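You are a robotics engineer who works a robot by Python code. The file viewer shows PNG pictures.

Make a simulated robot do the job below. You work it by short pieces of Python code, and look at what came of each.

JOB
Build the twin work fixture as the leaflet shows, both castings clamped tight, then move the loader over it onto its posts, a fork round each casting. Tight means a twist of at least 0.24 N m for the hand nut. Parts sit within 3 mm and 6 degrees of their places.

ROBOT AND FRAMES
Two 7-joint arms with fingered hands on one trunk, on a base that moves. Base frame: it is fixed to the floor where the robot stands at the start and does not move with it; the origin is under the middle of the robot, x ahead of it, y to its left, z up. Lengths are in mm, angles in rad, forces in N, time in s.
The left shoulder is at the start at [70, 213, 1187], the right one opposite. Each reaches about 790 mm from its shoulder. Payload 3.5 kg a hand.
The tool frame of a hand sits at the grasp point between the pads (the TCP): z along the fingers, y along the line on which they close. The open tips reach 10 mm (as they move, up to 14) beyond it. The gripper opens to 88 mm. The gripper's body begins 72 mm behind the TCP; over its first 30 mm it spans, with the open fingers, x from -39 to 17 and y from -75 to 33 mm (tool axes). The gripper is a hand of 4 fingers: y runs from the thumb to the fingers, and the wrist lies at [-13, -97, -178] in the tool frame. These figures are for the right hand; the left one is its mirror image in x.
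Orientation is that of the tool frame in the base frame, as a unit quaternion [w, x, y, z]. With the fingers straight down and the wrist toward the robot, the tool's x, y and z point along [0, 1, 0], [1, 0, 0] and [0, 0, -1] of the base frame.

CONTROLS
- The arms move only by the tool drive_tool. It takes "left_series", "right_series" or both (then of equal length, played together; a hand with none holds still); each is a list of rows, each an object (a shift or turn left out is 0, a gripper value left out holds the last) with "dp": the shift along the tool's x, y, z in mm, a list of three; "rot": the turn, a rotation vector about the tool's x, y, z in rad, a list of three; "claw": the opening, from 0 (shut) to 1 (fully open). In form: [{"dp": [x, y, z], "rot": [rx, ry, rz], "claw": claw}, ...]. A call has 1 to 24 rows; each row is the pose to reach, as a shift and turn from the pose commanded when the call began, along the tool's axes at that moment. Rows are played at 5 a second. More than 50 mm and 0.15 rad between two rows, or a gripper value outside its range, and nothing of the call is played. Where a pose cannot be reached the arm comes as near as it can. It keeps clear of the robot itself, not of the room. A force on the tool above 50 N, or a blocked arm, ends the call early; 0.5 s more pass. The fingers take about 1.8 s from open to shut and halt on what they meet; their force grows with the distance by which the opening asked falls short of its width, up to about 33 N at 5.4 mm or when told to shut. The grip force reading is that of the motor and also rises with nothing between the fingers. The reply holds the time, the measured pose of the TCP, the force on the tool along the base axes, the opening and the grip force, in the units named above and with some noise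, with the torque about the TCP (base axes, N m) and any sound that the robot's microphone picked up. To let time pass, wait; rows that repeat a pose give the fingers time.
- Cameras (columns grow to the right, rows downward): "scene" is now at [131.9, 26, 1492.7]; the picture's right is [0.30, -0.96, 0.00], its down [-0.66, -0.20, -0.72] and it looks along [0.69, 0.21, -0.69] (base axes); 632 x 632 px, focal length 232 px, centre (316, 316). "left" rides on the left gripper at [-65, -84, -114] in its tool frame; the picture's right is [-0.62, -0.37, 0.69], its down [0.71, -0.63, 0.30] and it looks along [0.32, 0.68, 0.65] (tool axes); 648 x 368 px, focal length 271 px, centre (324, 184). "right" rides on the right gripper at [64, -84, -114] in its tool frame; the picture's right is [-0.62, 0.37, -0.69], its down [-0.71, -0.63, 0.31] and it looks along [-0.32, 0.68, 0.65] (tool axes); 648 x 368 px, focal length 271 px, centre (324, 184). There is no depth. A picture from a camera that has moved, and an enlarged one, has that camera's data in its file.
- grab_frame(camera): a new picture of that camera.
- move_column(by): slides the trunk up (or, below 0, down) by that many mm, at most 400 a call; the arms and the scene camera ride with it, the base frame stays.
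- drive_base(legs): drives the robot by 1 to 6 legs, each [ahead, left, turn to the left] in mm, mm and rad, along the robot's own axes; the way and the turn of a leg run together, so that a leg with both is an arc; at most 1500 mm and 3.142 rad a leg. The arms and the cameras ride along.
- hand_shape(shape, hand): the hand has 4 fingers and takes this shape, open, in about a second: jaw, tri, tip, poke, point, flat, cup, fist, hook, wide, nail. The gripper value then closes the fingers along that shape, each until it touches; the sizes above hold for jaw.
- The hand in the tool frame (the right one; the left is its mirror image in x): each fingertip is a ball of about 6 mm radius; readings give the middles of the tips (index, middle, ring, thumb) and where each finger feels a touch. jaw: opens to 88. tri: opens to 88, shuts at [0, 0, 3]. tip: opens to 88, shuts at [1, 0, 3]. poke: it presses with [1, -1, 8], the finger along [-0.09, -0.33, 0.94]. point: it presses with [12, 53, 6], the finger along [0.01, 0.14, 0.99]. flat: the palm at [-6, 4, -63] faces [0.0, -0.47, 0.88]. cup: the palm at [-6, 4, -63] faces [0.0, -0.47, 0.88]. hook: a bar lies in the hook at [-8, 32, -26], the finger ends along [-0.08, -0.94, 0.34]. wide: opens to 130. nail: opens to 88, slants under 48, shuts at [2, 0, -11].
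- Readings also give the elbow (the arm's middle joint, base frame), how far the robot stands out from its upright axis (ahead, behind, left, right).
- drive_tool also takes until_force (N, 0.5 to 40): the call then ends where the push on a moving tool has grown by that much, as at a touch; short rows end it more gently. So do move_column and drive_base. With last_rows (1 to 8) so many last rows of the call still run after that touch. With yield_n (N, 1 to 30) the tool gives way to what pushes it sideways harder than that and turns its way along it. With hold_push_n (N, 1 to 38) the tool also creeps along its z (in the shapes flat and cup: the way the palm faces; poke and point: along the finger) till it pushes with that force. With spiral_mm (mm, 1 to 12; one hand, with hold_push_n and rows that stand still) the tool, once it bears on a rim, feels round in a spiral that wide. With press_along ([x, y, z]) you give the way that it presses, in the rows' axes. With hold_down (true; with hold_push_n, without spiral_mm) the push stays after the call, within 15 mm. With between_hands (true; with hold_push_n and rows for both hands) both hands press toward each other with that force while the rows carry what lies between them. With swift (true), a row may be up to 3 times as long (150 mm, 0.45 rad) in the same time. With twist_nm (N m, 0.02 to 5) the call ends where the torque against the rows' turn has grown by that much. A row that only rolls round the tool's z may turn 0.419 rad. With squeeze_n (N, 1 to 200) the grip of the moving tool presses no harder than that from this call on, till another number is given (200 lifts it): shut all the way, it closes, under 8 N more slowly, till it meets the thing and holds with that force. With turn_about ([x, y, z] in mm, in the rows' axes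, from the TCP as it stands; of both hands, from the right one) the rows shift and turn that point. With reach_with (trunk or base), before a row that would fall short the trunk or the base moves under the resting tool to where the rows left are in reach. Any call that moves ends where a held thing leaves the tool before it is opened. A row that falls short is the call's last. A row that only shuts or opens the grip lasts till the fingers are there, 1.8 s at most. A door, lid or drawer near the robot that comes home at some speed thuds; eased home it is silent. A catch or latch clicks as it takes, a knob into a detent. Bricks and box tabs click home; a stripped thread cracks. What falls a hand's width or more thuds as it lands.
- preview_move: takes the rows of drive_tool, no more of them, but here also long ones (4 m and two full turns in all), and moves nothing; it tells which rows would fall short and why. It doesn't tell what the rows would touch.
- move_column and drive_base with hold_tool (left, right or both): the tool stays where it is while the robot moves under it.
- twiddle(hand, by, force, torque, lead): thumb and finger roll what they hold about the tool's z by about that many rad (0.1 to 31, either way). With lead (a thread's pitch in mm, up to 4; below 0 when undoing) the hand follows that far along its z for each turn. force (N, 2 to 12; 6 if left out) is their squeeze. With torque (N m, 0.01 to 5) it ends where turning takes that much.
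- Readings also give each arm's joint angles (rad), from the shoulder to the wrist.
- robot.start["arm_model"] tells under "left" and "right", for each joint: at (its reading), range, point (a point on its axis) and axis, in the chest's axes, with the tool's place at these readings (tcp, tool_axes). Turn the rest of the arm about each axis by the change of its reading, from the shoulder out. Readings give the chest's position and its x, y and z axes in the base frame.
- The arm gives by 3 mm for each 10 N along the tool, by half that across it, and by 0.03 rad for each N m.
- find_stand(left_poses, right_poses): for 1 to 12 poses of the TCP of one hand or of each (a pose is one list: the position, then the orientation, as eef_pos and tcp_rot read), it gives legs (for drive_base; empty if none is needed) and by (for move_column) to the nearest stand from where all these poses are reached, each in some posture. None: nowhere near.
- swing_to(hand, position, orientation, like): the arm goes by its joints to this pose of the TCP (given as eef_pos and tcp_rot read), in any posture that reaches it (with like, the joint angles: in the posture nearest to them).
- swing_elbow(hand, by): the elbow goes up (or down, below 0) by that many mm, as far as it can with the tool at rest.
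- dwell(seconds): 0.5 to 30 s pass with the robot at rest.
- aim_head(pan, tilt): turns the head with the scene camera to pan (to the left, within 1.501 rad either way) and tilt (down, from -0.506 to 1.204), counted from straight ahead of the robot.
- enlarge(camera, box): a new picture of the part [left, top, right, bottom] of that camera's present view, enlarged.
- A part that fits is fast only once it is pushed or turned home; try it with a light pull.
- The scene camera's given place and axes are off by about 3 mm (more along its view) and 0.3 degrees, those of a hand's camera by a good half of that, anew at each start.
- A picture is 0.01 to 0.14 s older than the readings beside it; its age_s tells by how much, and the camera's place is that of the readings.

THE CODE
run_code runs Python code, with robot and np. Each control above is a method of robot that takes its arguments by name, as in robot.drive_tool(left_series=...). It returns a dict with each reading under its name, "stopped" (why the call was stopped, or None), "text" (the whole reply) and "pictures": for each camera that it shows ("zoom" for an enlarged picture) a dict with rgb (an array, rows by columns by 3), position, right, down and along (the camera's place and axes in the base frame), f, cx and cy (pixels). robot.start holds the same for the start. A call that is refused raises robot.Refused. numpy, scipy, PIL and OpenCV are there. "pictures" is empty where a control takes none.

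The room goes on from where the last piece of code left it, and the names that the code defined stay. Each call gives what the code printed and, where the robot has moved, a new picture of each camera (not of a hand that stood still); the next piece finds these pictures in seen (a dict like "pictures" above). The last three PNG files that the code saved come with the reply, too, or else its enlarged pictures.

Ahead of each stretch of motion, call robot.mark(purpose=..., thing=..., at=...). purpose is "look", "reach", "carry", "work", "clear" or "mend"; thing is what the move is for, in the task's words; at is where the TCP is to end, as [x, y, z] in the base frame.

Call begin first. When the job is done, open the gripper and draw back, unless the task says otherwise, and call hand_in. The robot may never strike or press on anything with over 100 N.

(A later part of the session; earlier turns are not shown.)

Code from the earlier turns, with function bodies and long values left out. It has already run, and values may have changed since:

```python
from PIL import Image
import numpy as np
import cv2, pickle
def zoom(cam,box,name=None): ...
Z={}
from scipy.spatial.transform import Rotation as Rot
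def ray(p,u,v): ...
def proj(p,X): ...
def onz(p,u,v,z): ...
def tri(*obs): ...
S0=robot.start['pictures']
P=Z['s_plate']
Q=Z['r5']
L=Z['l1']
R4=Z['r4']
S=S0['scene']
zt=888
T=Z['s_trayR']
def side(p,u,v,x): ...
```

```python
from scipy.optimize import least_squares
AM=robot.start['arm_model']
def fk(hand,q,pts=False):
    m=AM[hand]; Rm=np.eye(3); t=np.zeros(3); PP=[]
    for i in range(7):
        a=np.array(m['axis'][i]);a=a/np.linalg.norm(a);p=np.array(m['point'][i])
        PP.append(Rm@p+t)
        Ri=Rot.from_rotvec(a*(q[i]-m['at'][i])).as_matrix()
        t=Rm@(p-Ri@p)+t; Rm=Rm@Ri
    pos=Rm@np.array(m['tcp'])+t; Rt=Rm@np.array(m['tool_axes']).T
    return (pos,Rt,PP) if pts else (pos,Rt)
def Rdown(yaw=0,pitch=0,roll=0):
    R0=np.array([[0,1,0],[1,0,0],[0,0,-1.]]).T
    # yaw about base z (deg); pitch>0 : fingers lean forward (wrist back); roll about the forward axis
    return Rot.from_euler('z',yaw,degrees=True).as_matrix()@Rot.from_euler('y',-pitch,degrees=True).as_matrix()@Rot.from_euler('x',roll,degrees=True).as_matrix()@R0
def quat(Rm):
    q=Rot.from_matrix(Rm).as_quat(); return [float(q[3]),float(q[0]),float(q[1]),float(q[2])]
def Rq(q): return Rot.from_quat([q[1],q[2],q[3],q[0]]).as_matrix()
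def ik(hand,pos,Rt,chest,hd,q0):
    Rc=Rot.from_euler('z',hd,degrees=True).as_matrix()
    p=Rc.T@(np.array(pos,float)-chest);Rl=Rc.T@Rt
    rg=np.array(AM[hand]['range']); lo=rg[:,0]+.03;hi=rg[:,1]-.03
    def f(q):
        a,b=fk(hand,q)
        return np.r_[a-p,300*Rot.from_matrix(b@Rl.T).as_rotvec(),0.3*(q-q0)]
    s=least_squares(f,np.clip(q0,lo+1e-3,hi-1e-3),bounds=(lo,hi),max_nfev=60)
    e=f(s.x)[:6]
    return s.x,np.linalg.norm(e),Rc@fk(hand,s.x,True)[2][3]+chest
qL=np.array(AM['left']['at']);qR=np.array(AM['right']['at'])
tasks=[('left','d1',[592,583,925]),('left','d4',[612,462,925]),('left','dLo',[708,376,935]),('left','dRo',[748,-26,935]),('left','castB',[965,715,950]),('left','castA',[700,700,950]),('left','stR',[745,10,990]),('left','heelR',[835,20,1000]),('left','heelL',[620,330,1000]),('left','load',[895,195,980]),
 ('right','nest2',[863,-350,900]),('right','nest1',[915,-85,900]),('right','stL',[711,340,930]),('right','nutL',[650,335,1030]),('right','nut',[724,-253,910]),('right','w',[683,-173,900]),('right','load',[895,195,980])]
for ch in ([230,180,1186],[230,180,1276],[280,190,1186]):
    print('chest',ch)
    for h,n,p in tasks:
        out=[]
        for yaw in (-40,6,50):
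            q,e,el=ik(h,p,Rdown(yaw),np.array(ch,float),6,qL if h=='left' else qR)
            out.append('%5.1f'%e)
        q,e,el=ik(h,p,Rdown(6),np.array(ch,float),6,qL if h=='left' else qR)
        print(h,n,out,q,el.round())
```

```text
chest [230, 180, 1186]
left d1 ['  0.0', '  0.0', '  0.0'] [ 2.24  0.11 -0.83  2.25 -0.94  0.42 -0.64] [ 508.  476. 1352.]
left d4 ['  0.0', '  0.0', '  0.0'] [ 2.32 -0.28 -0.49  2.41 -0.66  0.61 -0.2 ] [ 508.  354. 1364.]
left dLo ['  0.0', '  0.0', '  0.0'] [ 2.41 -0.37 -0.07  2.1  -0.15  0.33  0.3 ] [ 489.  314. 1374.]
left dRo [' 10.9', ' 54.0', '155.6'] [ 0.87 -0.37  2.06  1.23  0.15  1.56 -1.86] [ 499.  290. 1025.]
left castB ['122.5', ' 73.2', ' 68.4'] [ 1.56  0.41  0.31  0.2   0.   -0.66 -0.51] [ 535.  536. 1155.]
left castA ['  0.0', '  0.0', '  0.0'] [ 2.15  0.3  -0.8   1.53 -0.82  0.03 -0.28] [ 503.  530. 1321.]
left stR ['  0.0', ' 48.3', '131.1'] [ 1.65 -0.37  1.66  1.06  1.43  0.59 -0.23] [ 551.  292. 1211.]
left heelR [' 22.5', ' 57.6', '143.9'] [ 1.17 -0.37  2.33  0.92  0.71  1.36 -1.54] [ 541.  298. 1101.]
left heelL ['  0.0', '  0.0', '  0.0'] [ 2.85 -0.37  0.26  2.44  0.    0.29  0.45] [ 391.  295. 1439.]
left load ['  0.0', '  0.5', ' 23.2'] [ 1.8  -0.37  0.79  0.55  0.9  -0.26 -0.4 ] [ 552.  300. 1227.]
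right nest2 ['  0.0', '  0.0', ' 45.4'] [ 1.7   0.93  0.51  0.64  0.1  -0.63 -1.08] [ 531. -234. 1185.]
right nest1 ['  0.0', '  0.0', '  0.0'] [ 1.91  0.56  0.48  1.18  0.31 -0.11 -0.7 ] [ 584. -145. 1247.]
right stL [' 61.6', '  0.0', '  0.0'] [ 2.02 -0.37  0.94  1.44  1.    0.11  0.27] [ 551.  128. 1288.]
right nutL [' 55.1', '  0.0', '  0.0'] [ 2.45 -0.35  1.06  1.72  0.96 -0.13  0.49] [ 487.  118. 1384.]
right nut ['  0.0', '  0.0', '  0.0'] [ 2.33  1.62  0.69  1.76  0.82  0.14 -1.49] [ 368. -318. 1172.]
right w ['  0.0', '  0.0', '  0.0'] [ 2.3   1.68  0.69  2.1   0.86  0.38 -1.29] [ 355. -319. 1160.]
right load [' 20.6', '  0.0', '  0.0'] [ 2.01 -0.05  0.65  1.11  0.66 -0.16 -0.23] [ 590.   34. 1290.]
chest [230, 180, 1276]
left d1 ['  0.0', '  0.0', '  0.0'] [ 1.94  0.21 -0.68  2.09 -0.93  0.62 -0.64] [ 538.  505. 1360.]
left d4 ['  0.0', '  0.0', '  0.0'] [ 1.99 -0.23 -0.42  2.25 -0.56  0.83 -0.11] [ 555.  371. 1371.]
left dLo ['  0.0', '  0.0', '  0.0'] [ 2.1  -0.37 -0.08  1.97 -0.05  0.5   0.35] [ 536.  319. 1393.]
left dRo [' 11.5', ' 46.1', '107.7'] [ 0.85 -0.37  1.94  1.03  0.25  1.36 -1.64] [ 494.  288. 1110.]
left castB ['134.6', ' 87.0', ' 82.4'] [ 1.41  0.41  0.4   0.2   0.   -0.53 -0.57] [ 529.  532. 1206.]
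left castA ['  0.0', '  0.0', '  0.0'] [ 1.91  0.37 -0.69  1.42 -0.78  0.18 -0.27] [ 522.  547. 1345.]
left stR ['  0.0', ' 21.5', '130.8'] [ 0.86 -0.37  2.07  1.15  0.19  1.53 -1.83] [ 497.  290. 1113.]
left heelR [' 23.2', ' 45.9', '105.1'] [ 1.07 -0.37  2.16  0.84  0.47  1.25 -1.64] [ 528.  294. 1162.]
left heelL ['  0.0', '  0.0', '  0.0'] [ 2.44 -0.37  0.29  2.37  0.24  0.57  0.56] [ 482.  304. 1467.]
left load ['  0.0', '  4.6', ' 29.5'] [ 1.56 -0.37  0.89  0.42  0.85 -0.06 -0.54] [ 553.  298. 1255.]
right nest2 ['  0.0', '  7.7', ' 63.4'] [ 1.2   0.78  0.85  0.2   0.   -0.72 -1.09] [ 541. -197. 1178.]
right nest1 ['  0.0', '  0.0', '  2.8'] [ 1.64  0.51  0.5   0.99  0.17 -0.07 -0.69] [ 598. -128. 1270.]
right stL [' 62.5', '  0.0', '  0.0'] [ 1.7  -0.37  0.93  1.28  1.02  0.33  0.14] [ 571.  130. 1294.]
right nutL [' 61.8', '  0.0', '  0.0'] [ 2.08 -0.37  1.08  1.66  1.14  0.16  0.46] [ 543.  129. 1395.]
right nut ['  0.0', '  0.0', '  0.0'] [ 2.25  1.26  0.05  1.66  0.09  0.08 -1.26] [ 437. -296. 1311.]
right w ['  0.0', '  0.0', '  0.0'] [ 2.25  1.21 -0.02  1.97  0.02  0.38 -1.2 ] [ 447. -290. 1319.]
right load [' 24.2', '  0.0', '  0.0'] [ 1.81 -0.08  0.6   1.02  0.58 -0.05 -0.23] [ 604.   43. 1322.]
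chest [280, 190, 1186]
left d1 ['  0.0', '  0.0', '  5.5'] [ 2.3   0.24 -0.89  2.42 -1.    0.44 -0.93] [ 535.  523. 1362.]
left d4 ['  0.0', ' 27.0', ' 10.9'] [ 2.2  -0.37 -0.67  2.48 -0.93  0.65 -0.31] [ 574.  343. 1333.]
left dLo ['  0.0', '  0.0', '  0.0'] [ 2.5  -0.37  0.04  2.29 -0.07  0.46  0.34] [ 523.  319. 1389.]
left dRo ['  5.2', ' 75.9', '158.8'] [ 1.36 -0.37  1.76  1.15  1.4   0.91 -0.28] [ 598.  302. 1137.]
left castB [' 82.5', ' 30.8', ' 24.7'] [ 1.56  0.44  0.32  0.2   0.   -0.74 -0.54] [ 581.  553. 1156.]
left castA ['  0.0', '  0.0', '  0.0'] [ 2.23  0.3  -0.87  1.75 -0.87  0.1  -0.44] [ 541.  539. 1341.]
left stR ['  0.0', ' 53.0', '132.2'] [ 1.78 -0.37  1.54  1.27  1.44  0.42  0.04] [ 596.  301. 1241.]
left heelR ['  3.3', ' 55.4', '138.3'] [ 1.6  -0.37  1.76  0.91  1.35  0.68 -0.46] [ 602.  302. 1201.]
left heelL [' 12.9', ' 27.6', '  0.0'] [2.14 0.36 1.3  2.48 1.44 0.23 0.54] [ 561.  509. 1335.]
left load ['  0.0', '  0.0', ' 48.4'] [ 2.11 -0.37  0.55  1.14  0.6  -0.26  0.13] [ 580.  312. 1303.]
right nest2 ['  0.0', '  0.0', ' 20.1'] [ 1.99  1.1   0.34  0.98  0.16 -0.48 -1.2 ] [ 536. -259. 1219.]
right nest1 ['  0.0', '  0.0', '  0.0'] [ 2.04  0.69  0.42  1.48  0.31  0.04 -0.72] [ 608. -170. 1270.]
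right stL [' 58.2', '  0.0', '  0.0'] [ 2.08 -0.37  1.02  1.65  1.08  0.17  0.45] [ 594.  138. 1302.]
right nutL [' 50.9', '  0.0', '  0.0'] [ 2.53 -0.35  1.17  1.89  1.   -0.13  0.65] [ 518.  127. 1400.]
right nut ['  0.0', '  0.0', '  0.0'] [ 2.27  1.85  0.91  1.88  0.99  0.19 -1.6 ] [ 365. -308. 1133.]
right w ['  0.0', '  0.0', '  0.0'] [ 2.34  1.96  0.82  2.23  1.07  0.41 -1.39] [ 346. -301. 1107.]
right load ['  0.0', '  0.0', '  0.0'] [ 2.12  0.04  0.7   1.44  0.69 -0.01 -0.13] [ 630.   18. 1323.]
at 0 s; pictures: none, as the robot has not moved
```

```python
for i in range(4):
    r=robot.grab_frame(camera='left'); p=r['pictures']['left']; print(p['position'],p['along']*1000,p['right']*1000,r.get('left_eef_pos'),r.get('left_tcp_rot'),r.get('clock'))
print(r.keys(), r['text'])
P=Z['s_plate']
def vert_h(p,u,v,xy):
    o,d=ray(p,u,v); t=((np.array(xy[:2])-o[:2])@d[:2])/(d[:2]@d[:2]); return o+d*t
b=onz(P,111,321,908);print(b,vert_h(P,97,228,b))
b=onz(P,516,274,908);print(b,vert_h(P,535,179,b))
for n,uv in [('heelL',(100,346)),('dLo',(93,269)),('dLi',(171,278)),('pL',(256,289)),('pR',(380,305)),('dRi',(470,316)),('dRo',(556,327)),('heelR',(511,252))]: print(n,onz(P,*uv,908))
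Z['n2']=zoom('scene',[452,300,502,345],'a1')
Z['st']=zoom('scene',[400,310,470,370],'a2')
Z['ld']=zoom('scene',[280,235,385,340],'a3')
```

```text
[ 296.8  349.8 1315.4] [ 682.5  324.3 -655.1] [-369.6 -620.  -692. ] None None None
[ 296.8  349.8 1315.4] [ 682.5  324.3 -655.1] [-369.6 -620.  -692. ] None None None
[ 296.8  349.8 1315.4] [ 682.5  324.3 -655.1] [-369.6 -620.  -692. ] None None None
[ 296.8  349.8 1315.4] [ 682.5  324.3 -655.1] [-369.6 -620.  -692. ] None None None
dict_keys(['stopped', 'text', 'taken', 'pictures']) taken
[648.2  333.41 908.  ] [ 648.76  332.47 1009.31]
[808.83  14.7  908.  ] [ 808.86   16.71 1011.94]
heelL [618.84 330.03 908.  ]
dLo [703.64 375.86 908.  ]
dLi [713.2  305.02 908.  ]
pL [721.96 228.91 908.  ]
pR [734.43 121.06 908.  ]
dRi [743.95  45.16 908.  ]
dRo [752.27 -25.82 908.  ]
heelR [837.41  22.87 908.  ]
at 0 s; pictures: a1.png, a2.png, a3.png
```

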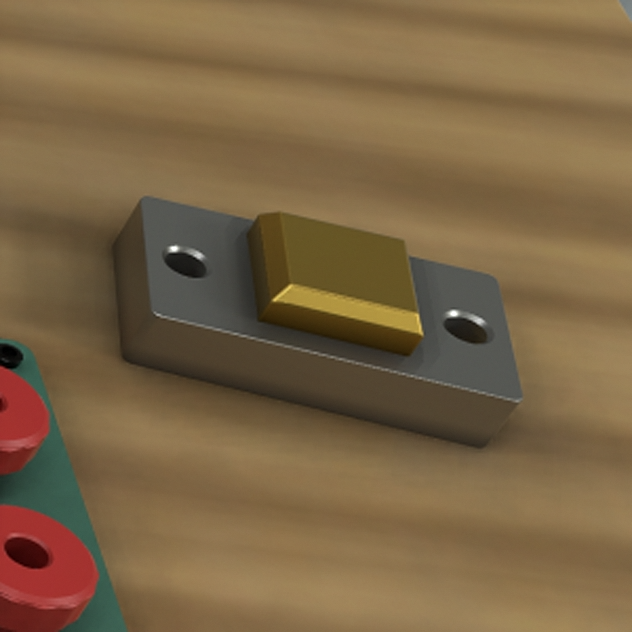

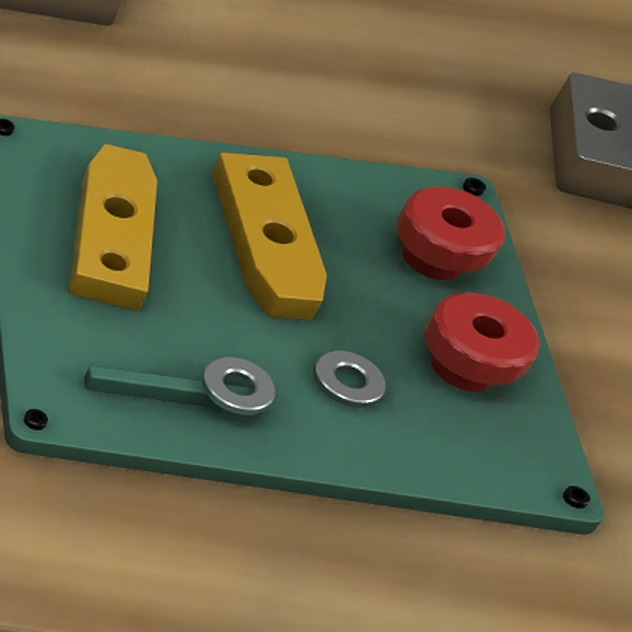

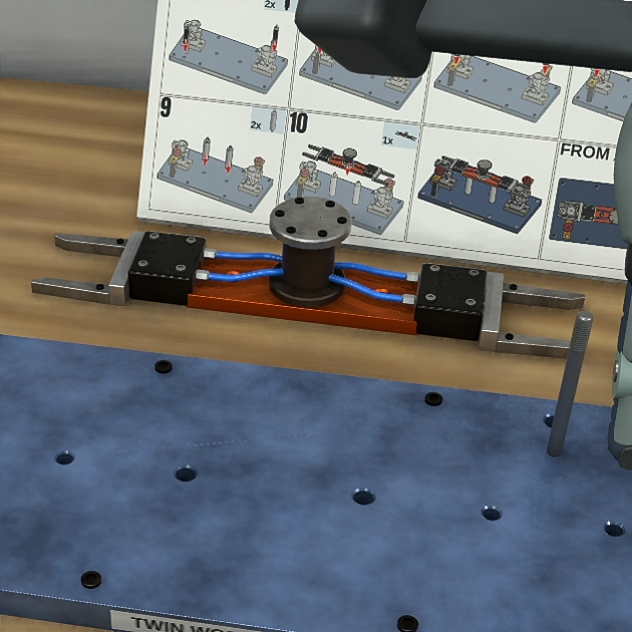

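```python
def margin(hand,q):
    rg=np.array(AM[hand]['range']); return np.minimum(q-rg[:,0],rg[:,1]-q)
def scan(hand,p,ch,hd,yaws,pitch=0,roll=0,q0=None):
    out=[]
    for yaw in yaws:
        q,e,el=ik(hand,p,Rdown(yaw,pitch,roll),np.array(ch,float),hd,(qL if hand=='left' else qR) if q0 is None else q0)
        out.append('%d:%s'%(yaw,'ok(%.2f)'%margin(hand,q).min() if e<1 else '%.0f'%e))
    return ' '.join(out)
for ch in ([240,130,1186],[270,100,1186],[240,130,1266]):
    print(ch)
    for n,p in [('d1',[592,583,925]),('d4',[612,462,925]),('dLo',[704,376,925]),('dLi',[713,305,925]),('dRi',[744,45,925]),('dRo',[752,-26,925]),('heelR',[837,23,975]),('heelL',[619,330,975])]:
        print(' ',n,scan('left',p,ch,6.9,[-85,-70,-55,-40,-20,0,20,45]))
```

```text
[240, 130, 1186]
  d1 -85:ok(0.05) -70:ok(0.13) -55:ok(0.19) -40:ok(0.27) -20:ok(0.38) 0:ok(0.43) 20:ok(0.32) 45:ok(0.23)
  d4 -85:ok(0.11) -70:ok(0.17) -55:ok(0.25) -40:ok(0.31) -20:ok(0.28) 0:ok(0.17) 20:ok(0.03) 45:ok(0.03)
  dLo -85:ok(0.16) -70:ok(0.19) -55:ok(0.27) -40:ok(0.20) -20:ok(0.12) 0:ok(0.03) 20:ok(0.03) 45:ok(0.03)
  dLi -85:ok(0.19) -70:ok(0.15) -55:ok(0.08) -40:ok(0.07) -20:ok(0.03) 0:ok(0.03) 20:ok(0.03) 45:ok(0.03)
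  dRi -85:ok(0.03) -70:ok(0.03) -55:ok(0.03) -40:ok(0.03) -20:ok(0.03) 0:ok(0.03) 20:20 45:69
  dRo -85:ok(0.03) -70:ok(0.03) -55:ok(0.03) -40:ok(0.03) -20:ok(0.03) 0:13 20:65 45:116
  heelR -85:15 -70:ok(0.03) -55:ok(0.03) -40:ok(0.03) -20:ok(0.03) 0:13 20:33 45:101
  heelL -85:ok(0.13) -70:ok(0.16) -55:ok(0.13) -40:ok(0.06) -20:ok(0.03) 0:2 20:ok(0.03) 45:ok(0.03)
[270, 100, 1186]
  d1 -85:ok(0.06) -70:ok(0.10) -55:ok(0.18) -40:ok(0.26) -20:ok(0.37) 0:ok(0.46) 20:ok(0.33) 45:ok(0.25)
  d4 -85:ok(0.10) -70:ok(0.18) -55:ok(0.25) -40:ok(0.31) -20:ok(0.26) 0:ok(0.14) 20:ok(0.06) 45:ok(0.03)
  dLo -85:ok(0.11) -70:ok(0.18) -55:ok(0.26) -40:ok(0.30) -20:ok(0.18) 0:ok(0.08) 20:ok(0.03) 45:ok(0.03)
  dLi -85:ok(0.14) -70:ok(0.20) -55:ok(0.16) -40:ok(0.08) -20:ok(0.03) 0:ok(0.03) 20:ok(0.03) 45:ok(0.03)
  dRi -85:ok(0.03) -70:ok(0.03) -55:ok(0.03) -40:ok(0.03) -20:ok(0.03) 0:ok(0.03) 20:2 45:48
  dRo -85:ok(0.03) -70:ok(0.03) -55:ok(0.03) -40:ok(0.03) -20:ok(0.03) 0:5 20:47 45:95
  heelR -85:ok(0.05) -70:ok(0.03) -55:ok(0.03) -40:ok(0.03) -20:ok(0.03) 0:ok(0.03) 20:24 45:75
  heelL -85:ok(0.15) -70:ok(0.21) -55:ok(0.20) -40:ok(0.09) -20:12 0:26 20:25 45:5
[240, 130, 1266]
  d1 -85:ok(0.18) -70:ok(0.20) -55:ok(0.19) -40:ok(0.27) -20:ok(0.37) 0:ok(0.52) 20:ok(0.45) 45:ok(0.34)
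  d4 -85:ok(0.22) -70:ok(0.19) -55:ok(0.25) -40:ok(0.30) -20:ok(0.38) 0:ok(0.31) 20:ok(0.16) 45:ok(0.03)
  dLo -85:ok(0.23) -70:ok(0.26) -55:ok(0.31) -40:ok(0.24) -20:ok(0.14) 0:ok(0.03) 20:ok(0.03) 45:ok(0.03)
  dLi -85:ok(0.29) -70:ok(0.19) -55:ok(0.14) -40:ok(0.10) -20:ok(0.03) 0:ok(0.03) 20:ok(0.03) 45:ok(0.03)
  dRi -85:ok(0.03) -70:ok(0.03) -55:ok(0.03) -40:ok(0.03) -20:ok(0.03) 0:ok(0.03) 20:ok(0.03) 45:8
  dRo -85:5 -70:ok(0.03) -55:ok(0.03) -40:ok(0.03) -20:ok(0.03) 0:4 20:29 45:64
  heelR -85:23 -70:8 -55:ok(0.03) -40:ok(0.03) -20:ok(0.03) 0:5 20:27 45:61
  heelL -85:ok(0.19) -70:ok(0.21) -55:ok(0.18) -40:ok(0.19) -20:ok(0.10) 0:ok(0.03) 20:ok(0.03) 45:ok(0.03)
at 0 s; pictures: none, as the robot has not moved
```

```python
def pose(p,yaw,pitch=0,roll=0): return [float(x) for x in p]+quat(Rdown(yaw,pitch,roll))
lp=[pose([592,583,925],-30),pose([612,462,925],-40),pose([704,376,925],-40),pose([713,305,925],-80),pose([744,45,925],-50),pose([752,-26,925],-50),pose([752,-26,1060],-50),pose([612,462,1060],-40)]
r=robot.find_stand(left_poses=lp);print(r)
rp=[pose([915,-85,900],2),pose([863,-350,900],-4),pose([748,10,920],7),pose([708,340,920],7)]
r=robot.find_stand(right_poses=rp);print(r)
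r=robot.find_stand(left_poses=lp,right_poses=rp);print(r)
rp=[pose([915,-85,900],92),pose([708,340,920],97)]
r=robot.find_stand(right_poses=rp);print(r)
```

```text
{'stopped': None, 'text': 'legs: [[225.0, 0.0, 0.0]]\nby: 0.0', 'legs': [[225.0, 0.0, 0.0]], 'by': 0.0, 'pictures': {}}
{'stopped': None, 'text': 'legs: [[300.0, 75.0, 0.0], [0.0, 0.0, 0.262]]\nby: 0.0', 'legs': [[300.0, 75.0, 0.0], [0.0, 0.0, 0.262]], 'by': 0.0, 'pictures': {}}
{'stopped': None, 'text': 'legs: None\nby: None', 'legs': None, 'by': None, 'pictures': {}}
{'stopped': None, 'text': 'legs: [[450.0, 75.0, 0.0]]\nby: 0.0', 'legs': [[450.0, 75.0, 0.0]], 'by': 0.0, 'pictures': {}}
at 0 s; pictures: scene
```

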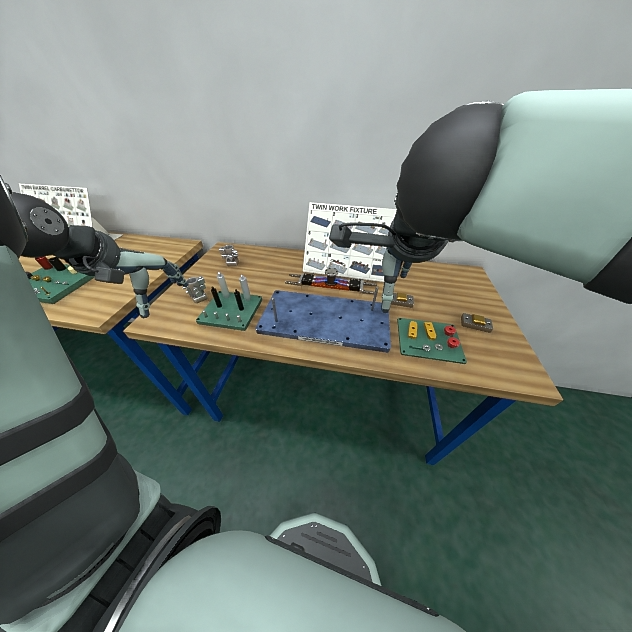

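```python
import time
SIZE={'scene':(632,632),'left':(648,368),'right':(648,368)}
CAL={c:np.zeros(6) for c in SIZE}
def cal(p,d=None):
    """picture with the mount correction applied"""
    if d is None: d=CAL[p['cam']]
    M=np.array([p['right'],p['down'],p['along']],float).T
    U,_,Vt=np.linalg.svd(M);M=U@Vt
    M2=M@Rot.from_rotvec(d[3:]).as_matrix()
    q=dict(p);q['position']=np.array(p['position'])+M@d[:3];q['right'],q['down'],q['along']=M2.T
    return q
def frame(cam):
    p=robot.grab_frame(camera=cam)['pictures'][cam];p['cam']=cam;return p
def zat(cam,X,k=6,base=None):
    """k-times zoom centred on a 3-D point"""
    b=base or frame(cam); W,H=SIZE[cam]
    if (np.array(X)-b['position'])@b['along']<20: return None
    u,v=proj(cal(b),X)
    if not(3<u<W-3 and 3<v<H-3): return None
    w,h=int(round(W/k)),int(round(H/k))
    l=int(np.clip(round(u-w/2),0,W-w));t=int(np.clip(round(v-h/2),0,H-h))
    p=robot.enlarge(camera=cam,box=[l,t,l+w,t+h])['pictures']['zoom'];p['cam']=cam
    return p
def projN(p,X):
    d=np.asarray(X,float)-p['position'];z=d@p['along']
    return np.stack([p['cx']+p['f']*(d@p['right'])/z,p['cy']+p['f']*(d@p['down'])/z],-1)
PIXOFF=0.5
def rect(p,c,half,res=0.1,half2=None):
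    """top view of the plane z=c[2]; picture up = +x, picture right = -y"""
    half2=half2 or half
    n=int(round(2*half/res));m=int(round(2*half2/res))
    a=(np.arange(n)+.5)*res-half;b=(np.arange(m)+.5)*res-half2
    X=np.zeros((n,m,3));X[...,0]=c[0]-a[:,None];X[...,1]=c[1]-b[None,:];X[...,2]=c[2]
    uv=(projN(p,X)-PIXOFF).astype(np.float32)
    return cv2.remap(p['rgb'],uv[...,0],uv[...,1],cv2.INTER_CUBIC,borderValue=(255,0,255))
def screw(p,X,rad=5.5):
    """pixel centroid of a black screw head near X"""
    q=cal(p);u,v=proj(q,X);s=p['f']/((np.array(X)-q['position'])@q['along'])
    g=p['rgb'].astype(float).max(2); R_=int(s*15)+4
    l,t=max(int(u)-R_,0),max(int(v)-R_,0);sub=g[t:int(v)+R_,l:int(u)+R_]
    if sub.size<50: return None
    sub=cv2.GaussianBlur(sub,(0,0),0.8)
    bg=np.median(sub);lo=np.percentile(sub,1.0)
    if lo>0.55*bg: return None
    m=(sub<lo+0.45*(bg-lo)).astype(np.uint8)
    cs,_=cv2.findContours(m,cv2.RETR_EXTERNAL,cv2.CHAIN_APPROX_NONE)
    best=None
    for c in cs:
        h=cv2.convexHull(c);M=cv2.moments(h)
        x,y,w,hh=cv2.boundingRect(c)
        if x==0 or y==0 or x+w>=sub.shape[1] or y+hh>=sub.shape[0]: continue
        A=M['m00']/s**2
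        if not 18<A<130 or cv2.contourArea(c)<0.6*M['m00']: continue
        cu,cv_=M['m10']/M['m00']+l+PIXOFF,M['m01']/M['m00']+t+PIXOFF
        d=np.hypot(cu-u,cv_-v)/s
        if best is None or d<best[0]: best=(d,cu,cv_,A)
    return best
P=Z['s_plate']
LM={n:onz(P,*uv,909) for n,uv in dict(bl=(116,200),bml=(240,215),bmr=(429,237),fl=(44,343),fml=(190,364),fmr=(411,395),fr=(572,417)).items()}
LM['br']=LM['bl']+LM['fr']-LM['fl']
T=Z['s_trayL'];LM.update({n:onz(T,*uv,907) for n,uv in dict(Lfr=(439,543),Lfl=(171,505),Lbr=(538,372),Lbl=(299,342)).items()})
T=Z['s_trayR'];LM.update({n:onz(T,*uv,898) for n,uv in dict(Rfl=(80,467),Rbl=(60,282),Rbr=(358,319),Rfr=(424,517)).items()})
OBS=[];NV=[0]
def survey(cams=('scene','left','right'),show='sv.png',tol=6):
    tiles=[]
    for cam in cams:
        b=frame(cam);NV[0]+=1
        for n,X in LM.items():
            p=zat(cam,X,6,b)
            if p is None: continue
            s=screw(p,X)
            if s is None or s[0]>tol: continue
            meta={k:v for k,v in p.items() if k!='rgb'}
            OBS.append(dict(n=n,view=NV[0],p=meta,uv=(s[1],s[2])))
            im=p['rgb'].copy();cv2.drawMarker(im,(int(s[1]),int(s[2])),(255,0,0),cv2.MARKER_CROSS,8,1)
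            t=cv2.getRectSubPix(im,(100,100),(s[1],s[2]));cv2.putText(t,cam[0]+' '+n+' %d'%len(OBS),(1,11),0,.38,(255,255,0));tiles.append(t)
    if show and tiles:
        while len(tiles)%10: tiles.append(np.zeros((100,100,3),np.uint8))
        Image.fromarray(np.vstack([np.hstack(tiles[i:i+10]) for i in range(0,len(tiles),10)])).save(show)
t0=time.time();survey(tol=9);print(time.time()-t0,len(OBS))
# keep sharp pictures of the loose parts from this far stand
FAR={}
b=frame('scene')
for n,X in dict(castA=[690,700,930],castB=[965,715,930],trayL=[660,520,940],nest1=[915,-85,905],nest2=[863,-350,905],trayR=[735,-190,900],stL=[690,335,940],stR=[770,10,940],load=[895,195,930]).items():
    FAR[n]=zat('scene',X,6,b)
```

```text
34.6543173789978 30
at 0 s; pictures: sv.png
```

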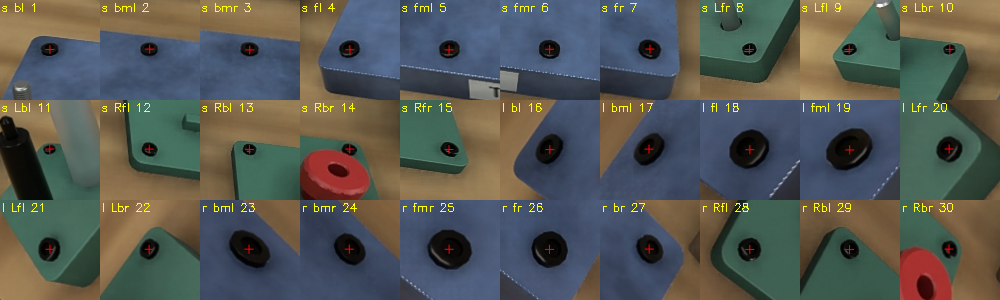

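```python
ST=dict(robot.start)
def upd(r,hand=None,quiet=False):
    for k,v in r.items():
        if k not in('pictures',): ST[k]=v
    if not quiet:
        for h in ([hand] if hand else ['left','right']):
            if h+'_eef_pos' in r:
                print(h,'pos',np.array(r[h+'_eef_pos']),'ypr',ypr(Rq(r[h+'_tcp_rot'])),'F',r.get(h+'_wrist_force'),'M',r.get(h+'_moment'),'w',r.get(h+'_grip_width'),'gf',r.get(h+'_finger_force'))
        if r.get('stopped'): print('STOPPED:',r['stopped'])
        std=set(robot.start.keys())
        ex={k:v for k,v in r.items() if k not in std}
        if ex: print(ex)
    return r
def ypr(Rm):
    e=Rot.from_matrix(Rm@Rdown().T).as_euler('ZYX',degrees=True); return np.array([e[0],-e[1],e[2]])
robot.mark(purpose='reach',thing='dowels',at=[650,483,1204])
r=upd(robot.drive_base(legs=[[265,75,0]]))
print(r['text'])
```

```text
left pos [ 641.2  487.9 1203.3] ypr [-0.16 -0.08 -0.08] F [-0.3, -0.4, -0.1] M [0.0, -0.01, 0.02] w 87.5 gf 0.0
right pos [ 730.    77.8 1253.4] ypr [-0.08 -0.08 -0.08] F [0.0, -0.3, -0.3] M [-0.02, 0.0, 0.01] w 87.6 gf 0.1
clock: 2.8
left_eef_pos: [641.2, 487.9, 1203.3]
left_tcp_rot: [0.0, 0.708, 0.706, -0.001]
left_wrist_force: [-0.3, -0.4, -0.1]
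left_moment: [0.0, -0.01, 0.02]
left_grip_width: 87.5
left_finger_force: 0.0
left_shape: jaw
left_fingertips: [[-4.8, 48.7, 1.7], [9.2, 49.8, 2.3], [23.1, 49.7, 0.3], [-0.4, -49.8, 1.9]]
left_joint angles: [2.885, -0.11, -1.216, 1.986, -1.047, -0.501, -0.319]
left_elbow: [416.0, 282.3, 1471.0]
right_eef_pos: [730.0, 77.8, 1253.4]
right_tcp_rot: [0.0, 0.708, 0.707, -0.001]
right_wrist_force: [0.0, -0.3, -0.3]
right_moment: [-0.02, 0.0, 0.01]
right_grip_width: 87.6
right_finger_force: 0.1
right_shape: jaw
right_fingertips: [[4.9, 48.6, 2.4], [-8.6, 50.1, 2.4], [-24.4, 50.2, 0.3], [0.1, -50.1, 1.5]]
right_joint angles: [2.812, 0.031, 1.021, 1.576, 1.04, -0.592, -0.033]
right_elbow: [441.0, -124.0, 1463.3]
trunk travel left (down, up): [-750.0, 90.0]
robot x, y, heading: [260.6, 76.9, -0.001]
stands out: [532.0, 265.0, 472.0, 278.0]
chest position: [263.7, 76.3, 1187.0]
chest axes: [[1.0, -0.0014, -0.0022], [0.0014, 1.0, -0.001], [0.0022, 0.001, 1.0]]
head pan, tilt: [0.3, 0.761]
at 3 s; pictures: scene, right, left
```

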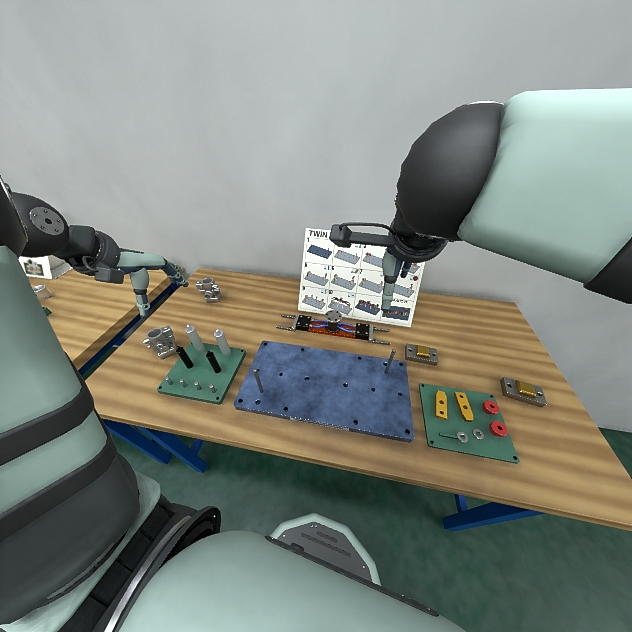

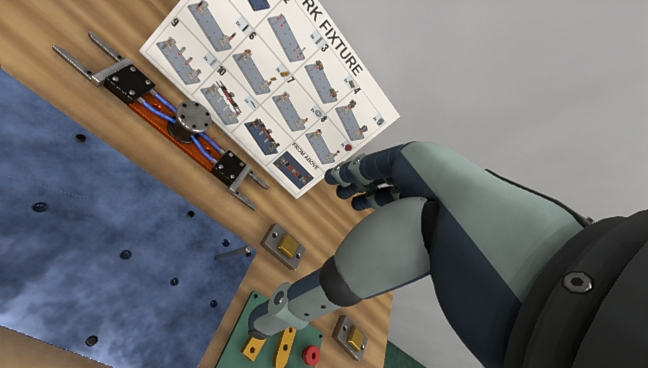

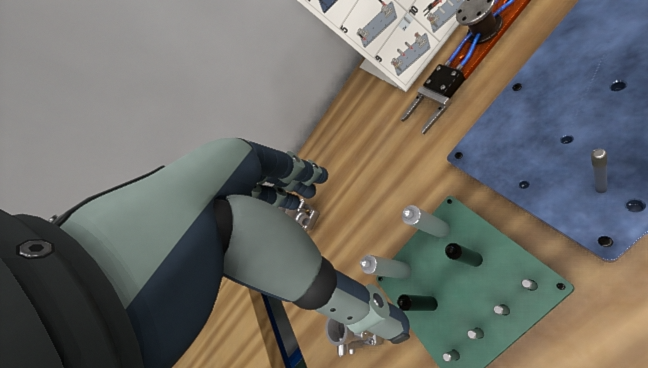

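```python
survey(tol=9)
def bundle(verbose=True,sp=0.35,sr=0.0006):
    names=list(LM);views=sorted({o['view'] for o in OBS});cams=list(SIZE)
    vi={v:i for i,v in enumerate(views)};ni={n:i for i,n in enumerate(names)}
    grp=lambda n:0 if n[0] in 'bf' else (1 if n[0]=='L' else 2)
    M0=[];
    for o in OBS:
        p=o['p'];M=np.array([p['right'],p['down'],p['along']],float).T;U,_,Vt=np.linalg.svd(M);M0.append(U@Vt)
    M0=np.array(M0);P0=np.array([o['p']['position'] for o in OBS]);F=np.array([o['p']['f'] for o in OBS])
    C=np.array([[o['p']['cx'],o['p']['cy']] for o in OBS]);UV=np.array([o['uv'] for o in OBS])
    ic=np.array([cams.index(o['p']['cam']) for o in OBS]);iv=np.array([vi[o['view']] for o in OBS]);ip=np.array([ni[o['n']] for o in OBS]);g=np.array([grp(n) for n in names])
    def unpack(x):
        c=x[:18].reshape(3,6);z=x[18:21];xy=x[21:21+2*len(names)].reshape(-1,2);v=x[21+2*len(names):].reshape(-1,6)
        return c,np.c_[xy,z[g]],v
    sc=np.array([[3,3,4,.005,.005,.005],[1.7,1.7,2.4,.003,.003,.003],[1.7,1.7,2.4,.003,.003,.003]])
    def res(x,raw=False):
        c,X,v=unpack(x);d=c[ic]+v[iv]
        pos=P0+np.einsum('nij,nj->ni',M0,d[:,:3]);M=M0@Rot.from_rotvec(d[:,3:]).as_matrix()
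        l=np.einsum('nji,nj->ni',M,X[ip]-pos)
        e=C+F[:,None]*l[:,:2]/l[:,2:]-UV
        if raw: return e,e*l[:,2:]/F[:,None]
        sig=np.hypot(0.4,0.12*F/l[:,2])
        return np.r_[(e/sig[:,None]).ravel(),(c/sc).ravel(),(v/np.array([sp]*3+[sr]*3)).ravel()]
    x0=np.r_[np.array([CAL[c] for c in cams]).ravel(),LM['fl'][2],LM['Lfr'][2],LM['Rfl'][2],np.array([LM[n][:2] for n in names]).ravel(),np.zeros(6*len(views))]
    xs=np.r_[np.tile([1,1,1,.002,.002,.002],3),np.ones(3+2*len(names)),np.tile([1,1,1,.002,.002,.002],len(views))]
    s=least_squares(res,x0,x_scale=xs,loss='soft_l1',f_scale=2.0,max_nfev=40)
    c,X,v=unpack(s.x);e,mm=res(s.x,True)
    for i,cn in enumerate(cams): CAL[cn]=c[i].copy()
    for n in names: LM[n]=X[ni[n]].copy()
    global VIEWD
    VIEWD={vv:v[vi[vv]].copy() for vv in views}
    if verbose:
        sd=np.sqrt(np.diag(np.linalg.pinv(s.jac.T@s.jac)))
        for i,cn in enumerate(cams): print(cn,c[i][:3],np.degrees(c[i][3:]),'+-',sd[6*i:6*i+3])
        print('z',s.x[18:21],sd[18:21],'rms px',np.sqrt((e**2).mean()),'rms mm',np.sqrt((mm**2).mean()))
        print('worst',[(int(i)+1,OBS[i]['n'],mm[i].round(2).tolist()) for i in np.argsort(-np.linalg.norm(mm,axis=1))[:4]])
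        print('views',np.c_[v[:,:3],v[:,3:]*1000][-6:])
bundle()
for n in LM: print(n,LM[n])
```

```text
scene [ 0.1   2.92 -1.17] [-0.05  0.04 -0.1 ] +- [1.41 1.43 1.62]
left [-1.27 -1.45  1.15] [-0.   -0.08 -0.04] +- [1.36 1.37 1.59]
right [-0.83  0.54 -1.04] [-0.1  -0.05 -0.11] +- [1.33 1.31 1.58]
z [901.3  897.39 886.41] [1.62 1.62 1.68] rms px 0.29241629177823314 rms mm 0.10630775038381807
worst [(52, 'br', [-0.29, -0.68]), (38, 'br', [0.29, 0.26]), (3, 'bmr', [-0.12, -0.25]), (27, 'br', [0.15, 0.23])]
views [[-0.08  0.1  -0.23 -0.2   0.01  0.15]
 [ 0.15 -0.07 -0.05  0.15  0.33  0.05]
 [-0.01 -0.29  0.17  0.63 -0.06  0.3 ]
 [ 0.08 -0.06  0.22  0.19 -0.   -0.17]
 [-0.2   0.01  0.08 -0.15 -0.39 -0.07]
 [-0.03  0.32 -0.2  -0.73  0.03 -0.38]]
bl [803.29 398.38 901.3 ]
bml [817.76 274.95 901.3 ]
bmr [838.95  96.2  901.3 ]
fl [608.33 375.36 901.3 ]
fml [622.86 252.08 901.3 ]
fmr [643.97  73.19 901.3 ]
fr [658.44 -50.07 901.3 ]
br [853.16 -27.53 901.3 ]
Lfr [597.81 439.62 897.39]
Lfl [577.73 610.6  897.39]
Lbr [758.83 458.64 897.39]
Lbl [738.78 629.55 897.39]
Rfl [ 658.02 -110.95  886.41]
Rbl [809.37 -93.12 886.41]
Rbr [ 830.74 -274.33  886.41]
Rfr [ 679.31 -292.01  886.41]
at 3 s; pictures: sv.png
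```

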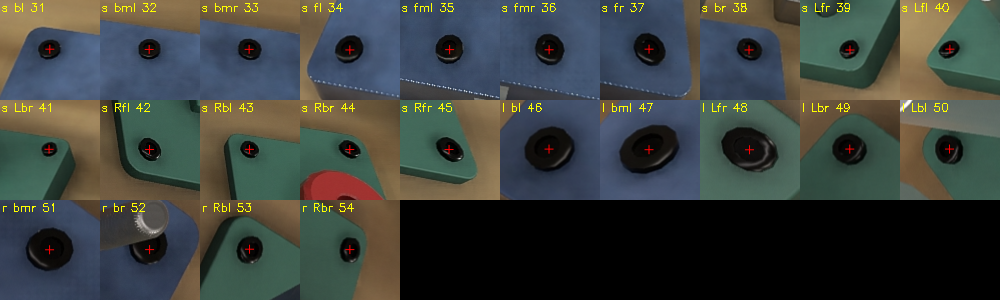

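```python
OBS.pop(51);bundle(False)
def frameof(names,a,b):
    c=np.mean([LM[n] for n in names],0);d=sum(LM[i]-LM[j] for i,j in zip(a,b));th=np.arctan2(-d[0],d[1]);return c,th
def plate(u,v,h=0):
    """u: away from the robot, v: to the left, h above the screws' mid height - 1"""
    c,th=frameof(['bl','bml','bmr','br','fl','fml','fmr','fr'],['bl','fl'],['br','fr'])
    return c+np.array([u*np.cos(th)-v*np.sin(th),u*np.sin(th)+v*np.cos(th),h-1.0])
def toplate(X):
    c,th=frameof(['bl','bml','bmr','br','fl','fml','fmr','fr'],['bl','fl'],['br','fr']);d=np.array(X)-c
    return np.array([d[0]*np.cos(th)+d[1]*np.sin(th),-d[0]*np.sin(th)+d[1]*np.cos(th),d[2]+1.0])
def trayL(u,v,h=0):
    c,th=frameof(['Lfr','Lfl','Lbr','Lbl'],['Lfl','Lbl'],['Lfr','Lbr'])
    return c+np.array([u*np.cos(th)-v*np.sin(th),u*np.sin(th)+v*np.cos(th),h-1.0])
def totrayL(X):
    c,th=frameof(['Lfr','Lfl','Lbr','Lbl'],['Lfl','Lbl'],['Lfr','Lbr']);d=np.array(X)-c
    return np.array([d[0]*np.cos(th)+d[1]*np.sin(th),-d[0]*np.sin(th)+d[1]*np.cos(th),d[2]+1.0])
def calv(p,view=None):
    return cal(p,CAL[p['cam']]+(VIEWD[view] if view else 0))
def tile(p,c,half,res,circles=(),label='',grid=None):
    im=rect(p,c,half,res).copy();n=im.shape[0]
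    for r_ in circles: cv2.circle(im,(int(n/2*16-8),int(n/2*16-8)),int(r_/res*16),(255,60,60),1,cv2.LINE_AA,4)
    cv2.drawMarker(im,(n//2,n//2),(255,255,0),cv2.MARKER_CROSS,7,1)
    cv2.putText(im,label,(2,12),0,.42,(255,255,0));return im
def sheet(ts,name,cols=4):
    ts=list(ts);h=max(t.shape[0] for t in ts);w=max(t.shape[1] for t in ts)
    ts=[np.pad(t,((0,h-t.shape[0]),(0,w-t.shape[1]),(0,0))) for t in ts]
    while len(ts)%cols: ts.append(np.zeros_like(ts[0]))
    Image.fromarray(np.vstack([np.hstack(ts[i:i+cols]) for i in range(0,len(ts),cols)])).save(name)
for n in ['bl','bml','fr']: print(toplate(LM[n]))
HOLE=dict(dLo=(0,204),dLi=(0,132),pL=(0,55),pR=(0,-55),dRi=(0,-132),dRo=(0,-204),hL=(-92,168),hR=(92,-168))
ts=[];bs=frame('scene');bl=frame('left');br=frame('right')
for n,uv in HOLE.items():
    X=plate(*uv)
    ts.append(tile(calv(zat('scene',X,6,bs),4),X,12,.1,[5],n))
for n,uv in HOLE.items():
    X=plate(*uv);cam='left' if 'L' in n else 'right'
    ts.append(tile(calv(zat(cam,X,6,bl if cam=='left' else br),5 if cam=='left' else 6),X,12,.1,[5],n+' '+cam))
sheet(ts,'a1.png',4)
pa=zat('left',trayL(-60,0,15),3,bl);Image.fromarray(pa['rgb']).resize((1296,736),Image.LANCZOS).save('a2.png')
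pb=zat('scene',trayL(0,0,30),6,bs);Image.fromarray(pb['rgb']).resize((1264,1264),Image.LANCZOS).save('a3.png')
```

```text
[ 98.18 214.34   1.  ]
[98.13 90.04  1.  ]
[ -98.19 -214.26    1.  ]
at 3 s; pictures: a1.png, a2.png, a3.png
```

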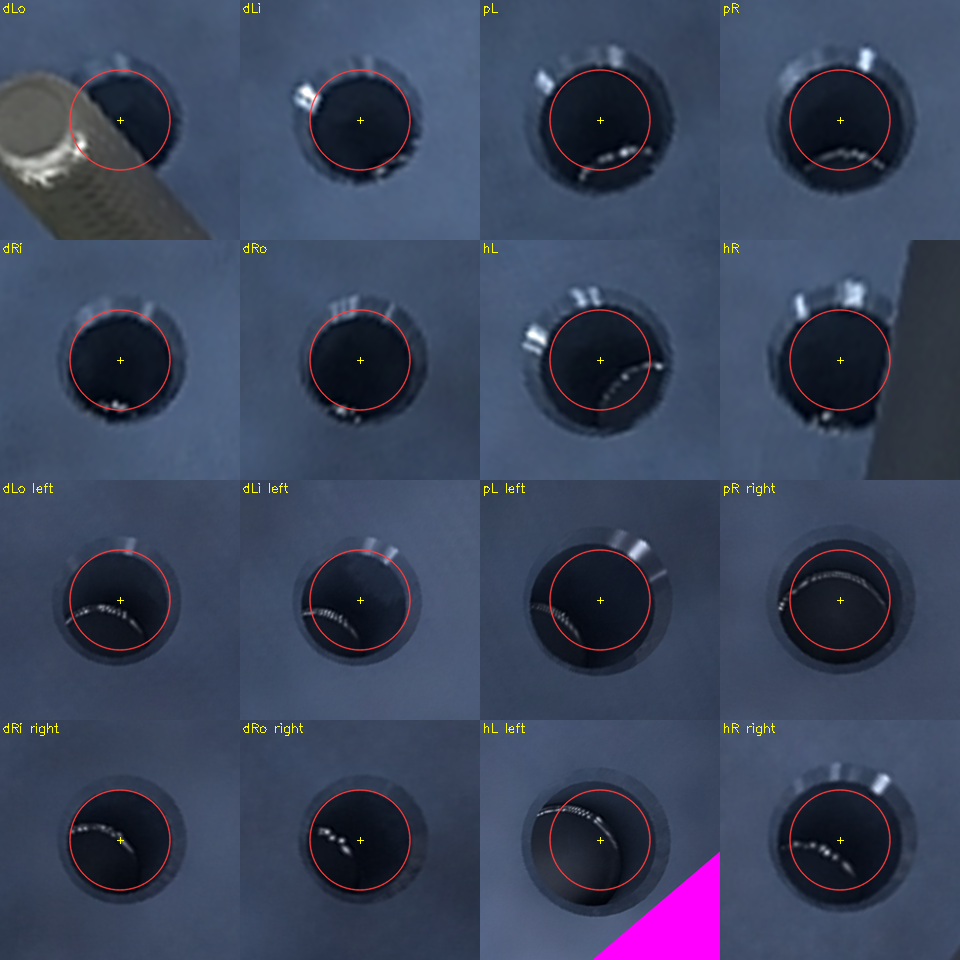

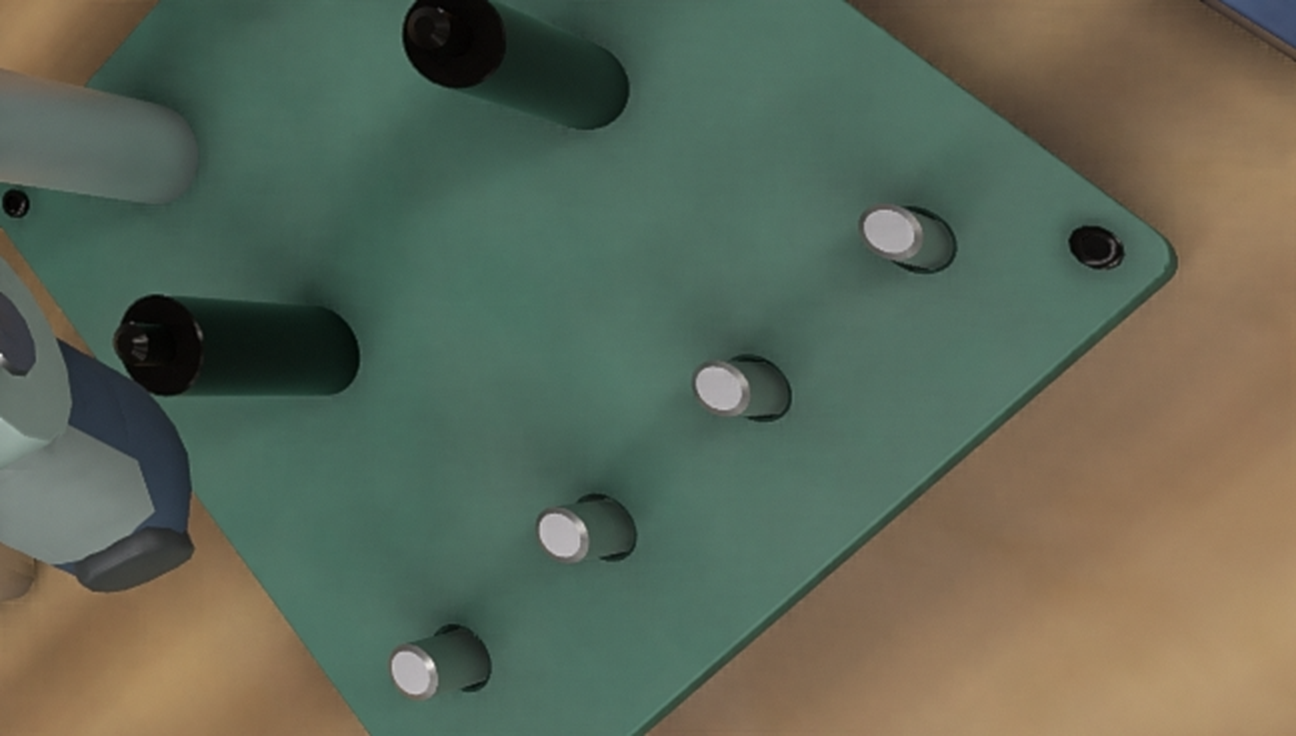

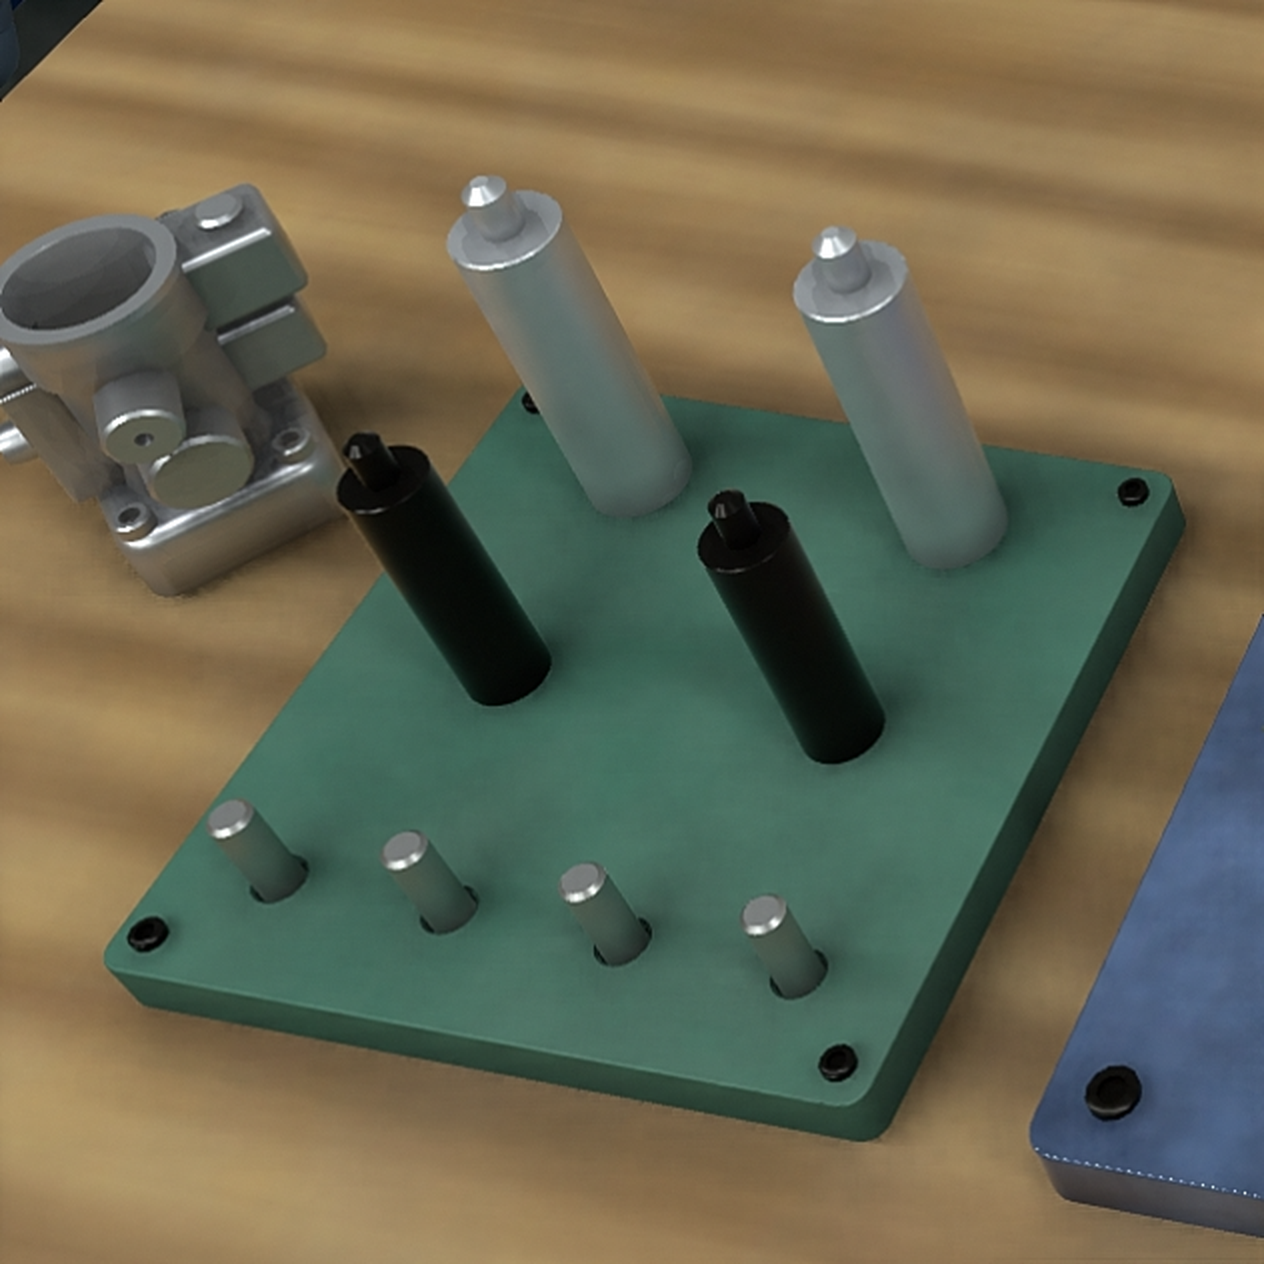

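```python
A=calv(pa,5);B=calv(pb,4)
DW=[]
for a,b in [((414,671),(230,816)),((563,534),(404,849)),((721,388),(583,882)),((890,231),(764,913))]:
    X,e=tri((A,a[0]/2,a[1]/2),(B,b[0]/2,b[1]/2));print(X,e,totrayL(X));DW.append(totrayL(X))
for n,uv in dict(b1=(368,440),b2=(727,497),g1=(484,183),g2=(835,234)).items():
    print(n,[totrayL(onz(B,uv[0]/2,uv[1]/2,z)) for z in (985,1005)])
for n,uv in dict(b1=(508,671),b2=(843,728),g1=(638,476),g2=(955,527)).items():
    print(n,totrayL(onz(B,uv[0]/2,uv[1]/2,trayL(0,0)[2])))
X,e=tri((A,132/2,345/2),(B,364/2,438/2));print(X,e,totrayL(X))
X,e=tri((A,427/2,20/2),(B,727/2,496/2));print(X,e,totrayL(X))
ts=[]
for i,d in enumerate(DW):
    X=trayL(*d); ts.append(tile(calv(zat('left',X,6,bl),5),X,12,.1,[5],'top%d'%i))
for i,d in enumerate(DW):
    X=trayL(*d); ts.append(tile(B,X,12,.1,[5],'top%d'%i))
for i,d in enumerate(DW):
    X=trayL(d[0],d[1],0); ts.append(tile(A,X,12,.1,[5],'foot%d'%i))
sheet(ts,'a1.png')
```

```text
[598.79 591.76 924.33] [0.03, 0.03] [-62.42  64.98  28.25]
[603.9  548.54 923.57] [0.08, 0.08] [-62.41  21.45  27.5 ]
[609.29 505.32 922.39] [0.03, 0.03] [-62.13 -22.1   26.31]
[614.57 461.57 922.78] [0.09, 0.09] [-62.01 -66.17  26.7 ]
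b1 [array([ 2.78, 46.27, 88.92]), array([-10.25,  28.68, 108.92])]
b2 [array([  2.85, -42.87,  88.92]), array([-10.18, -56.94, 108.92])]
g1 [array([82.16, 66.86, 88.92]), array([ 66.  ,  48.46, 108.92])]
g2 [array([ 82.19, -27.82,  88.92]), array([ 66.03, -42.48, 108.92])]
b1 [ 0.48 45.85  0.  ]
b2 [  0.47 -44.6    0.  ]
g1 [62.84 46.53  0.  ]
g2 [ 62.68 -44.05   0.  ]
[662.08 576.95 990.72] [0.8, 0.8] [-1.3  42.85 94.64]
[673.6  488.45 990.18] [0.04, 0.04] [ -0.23 -46.38  94.1 ]
at 3 s; pictures: a1.png
```

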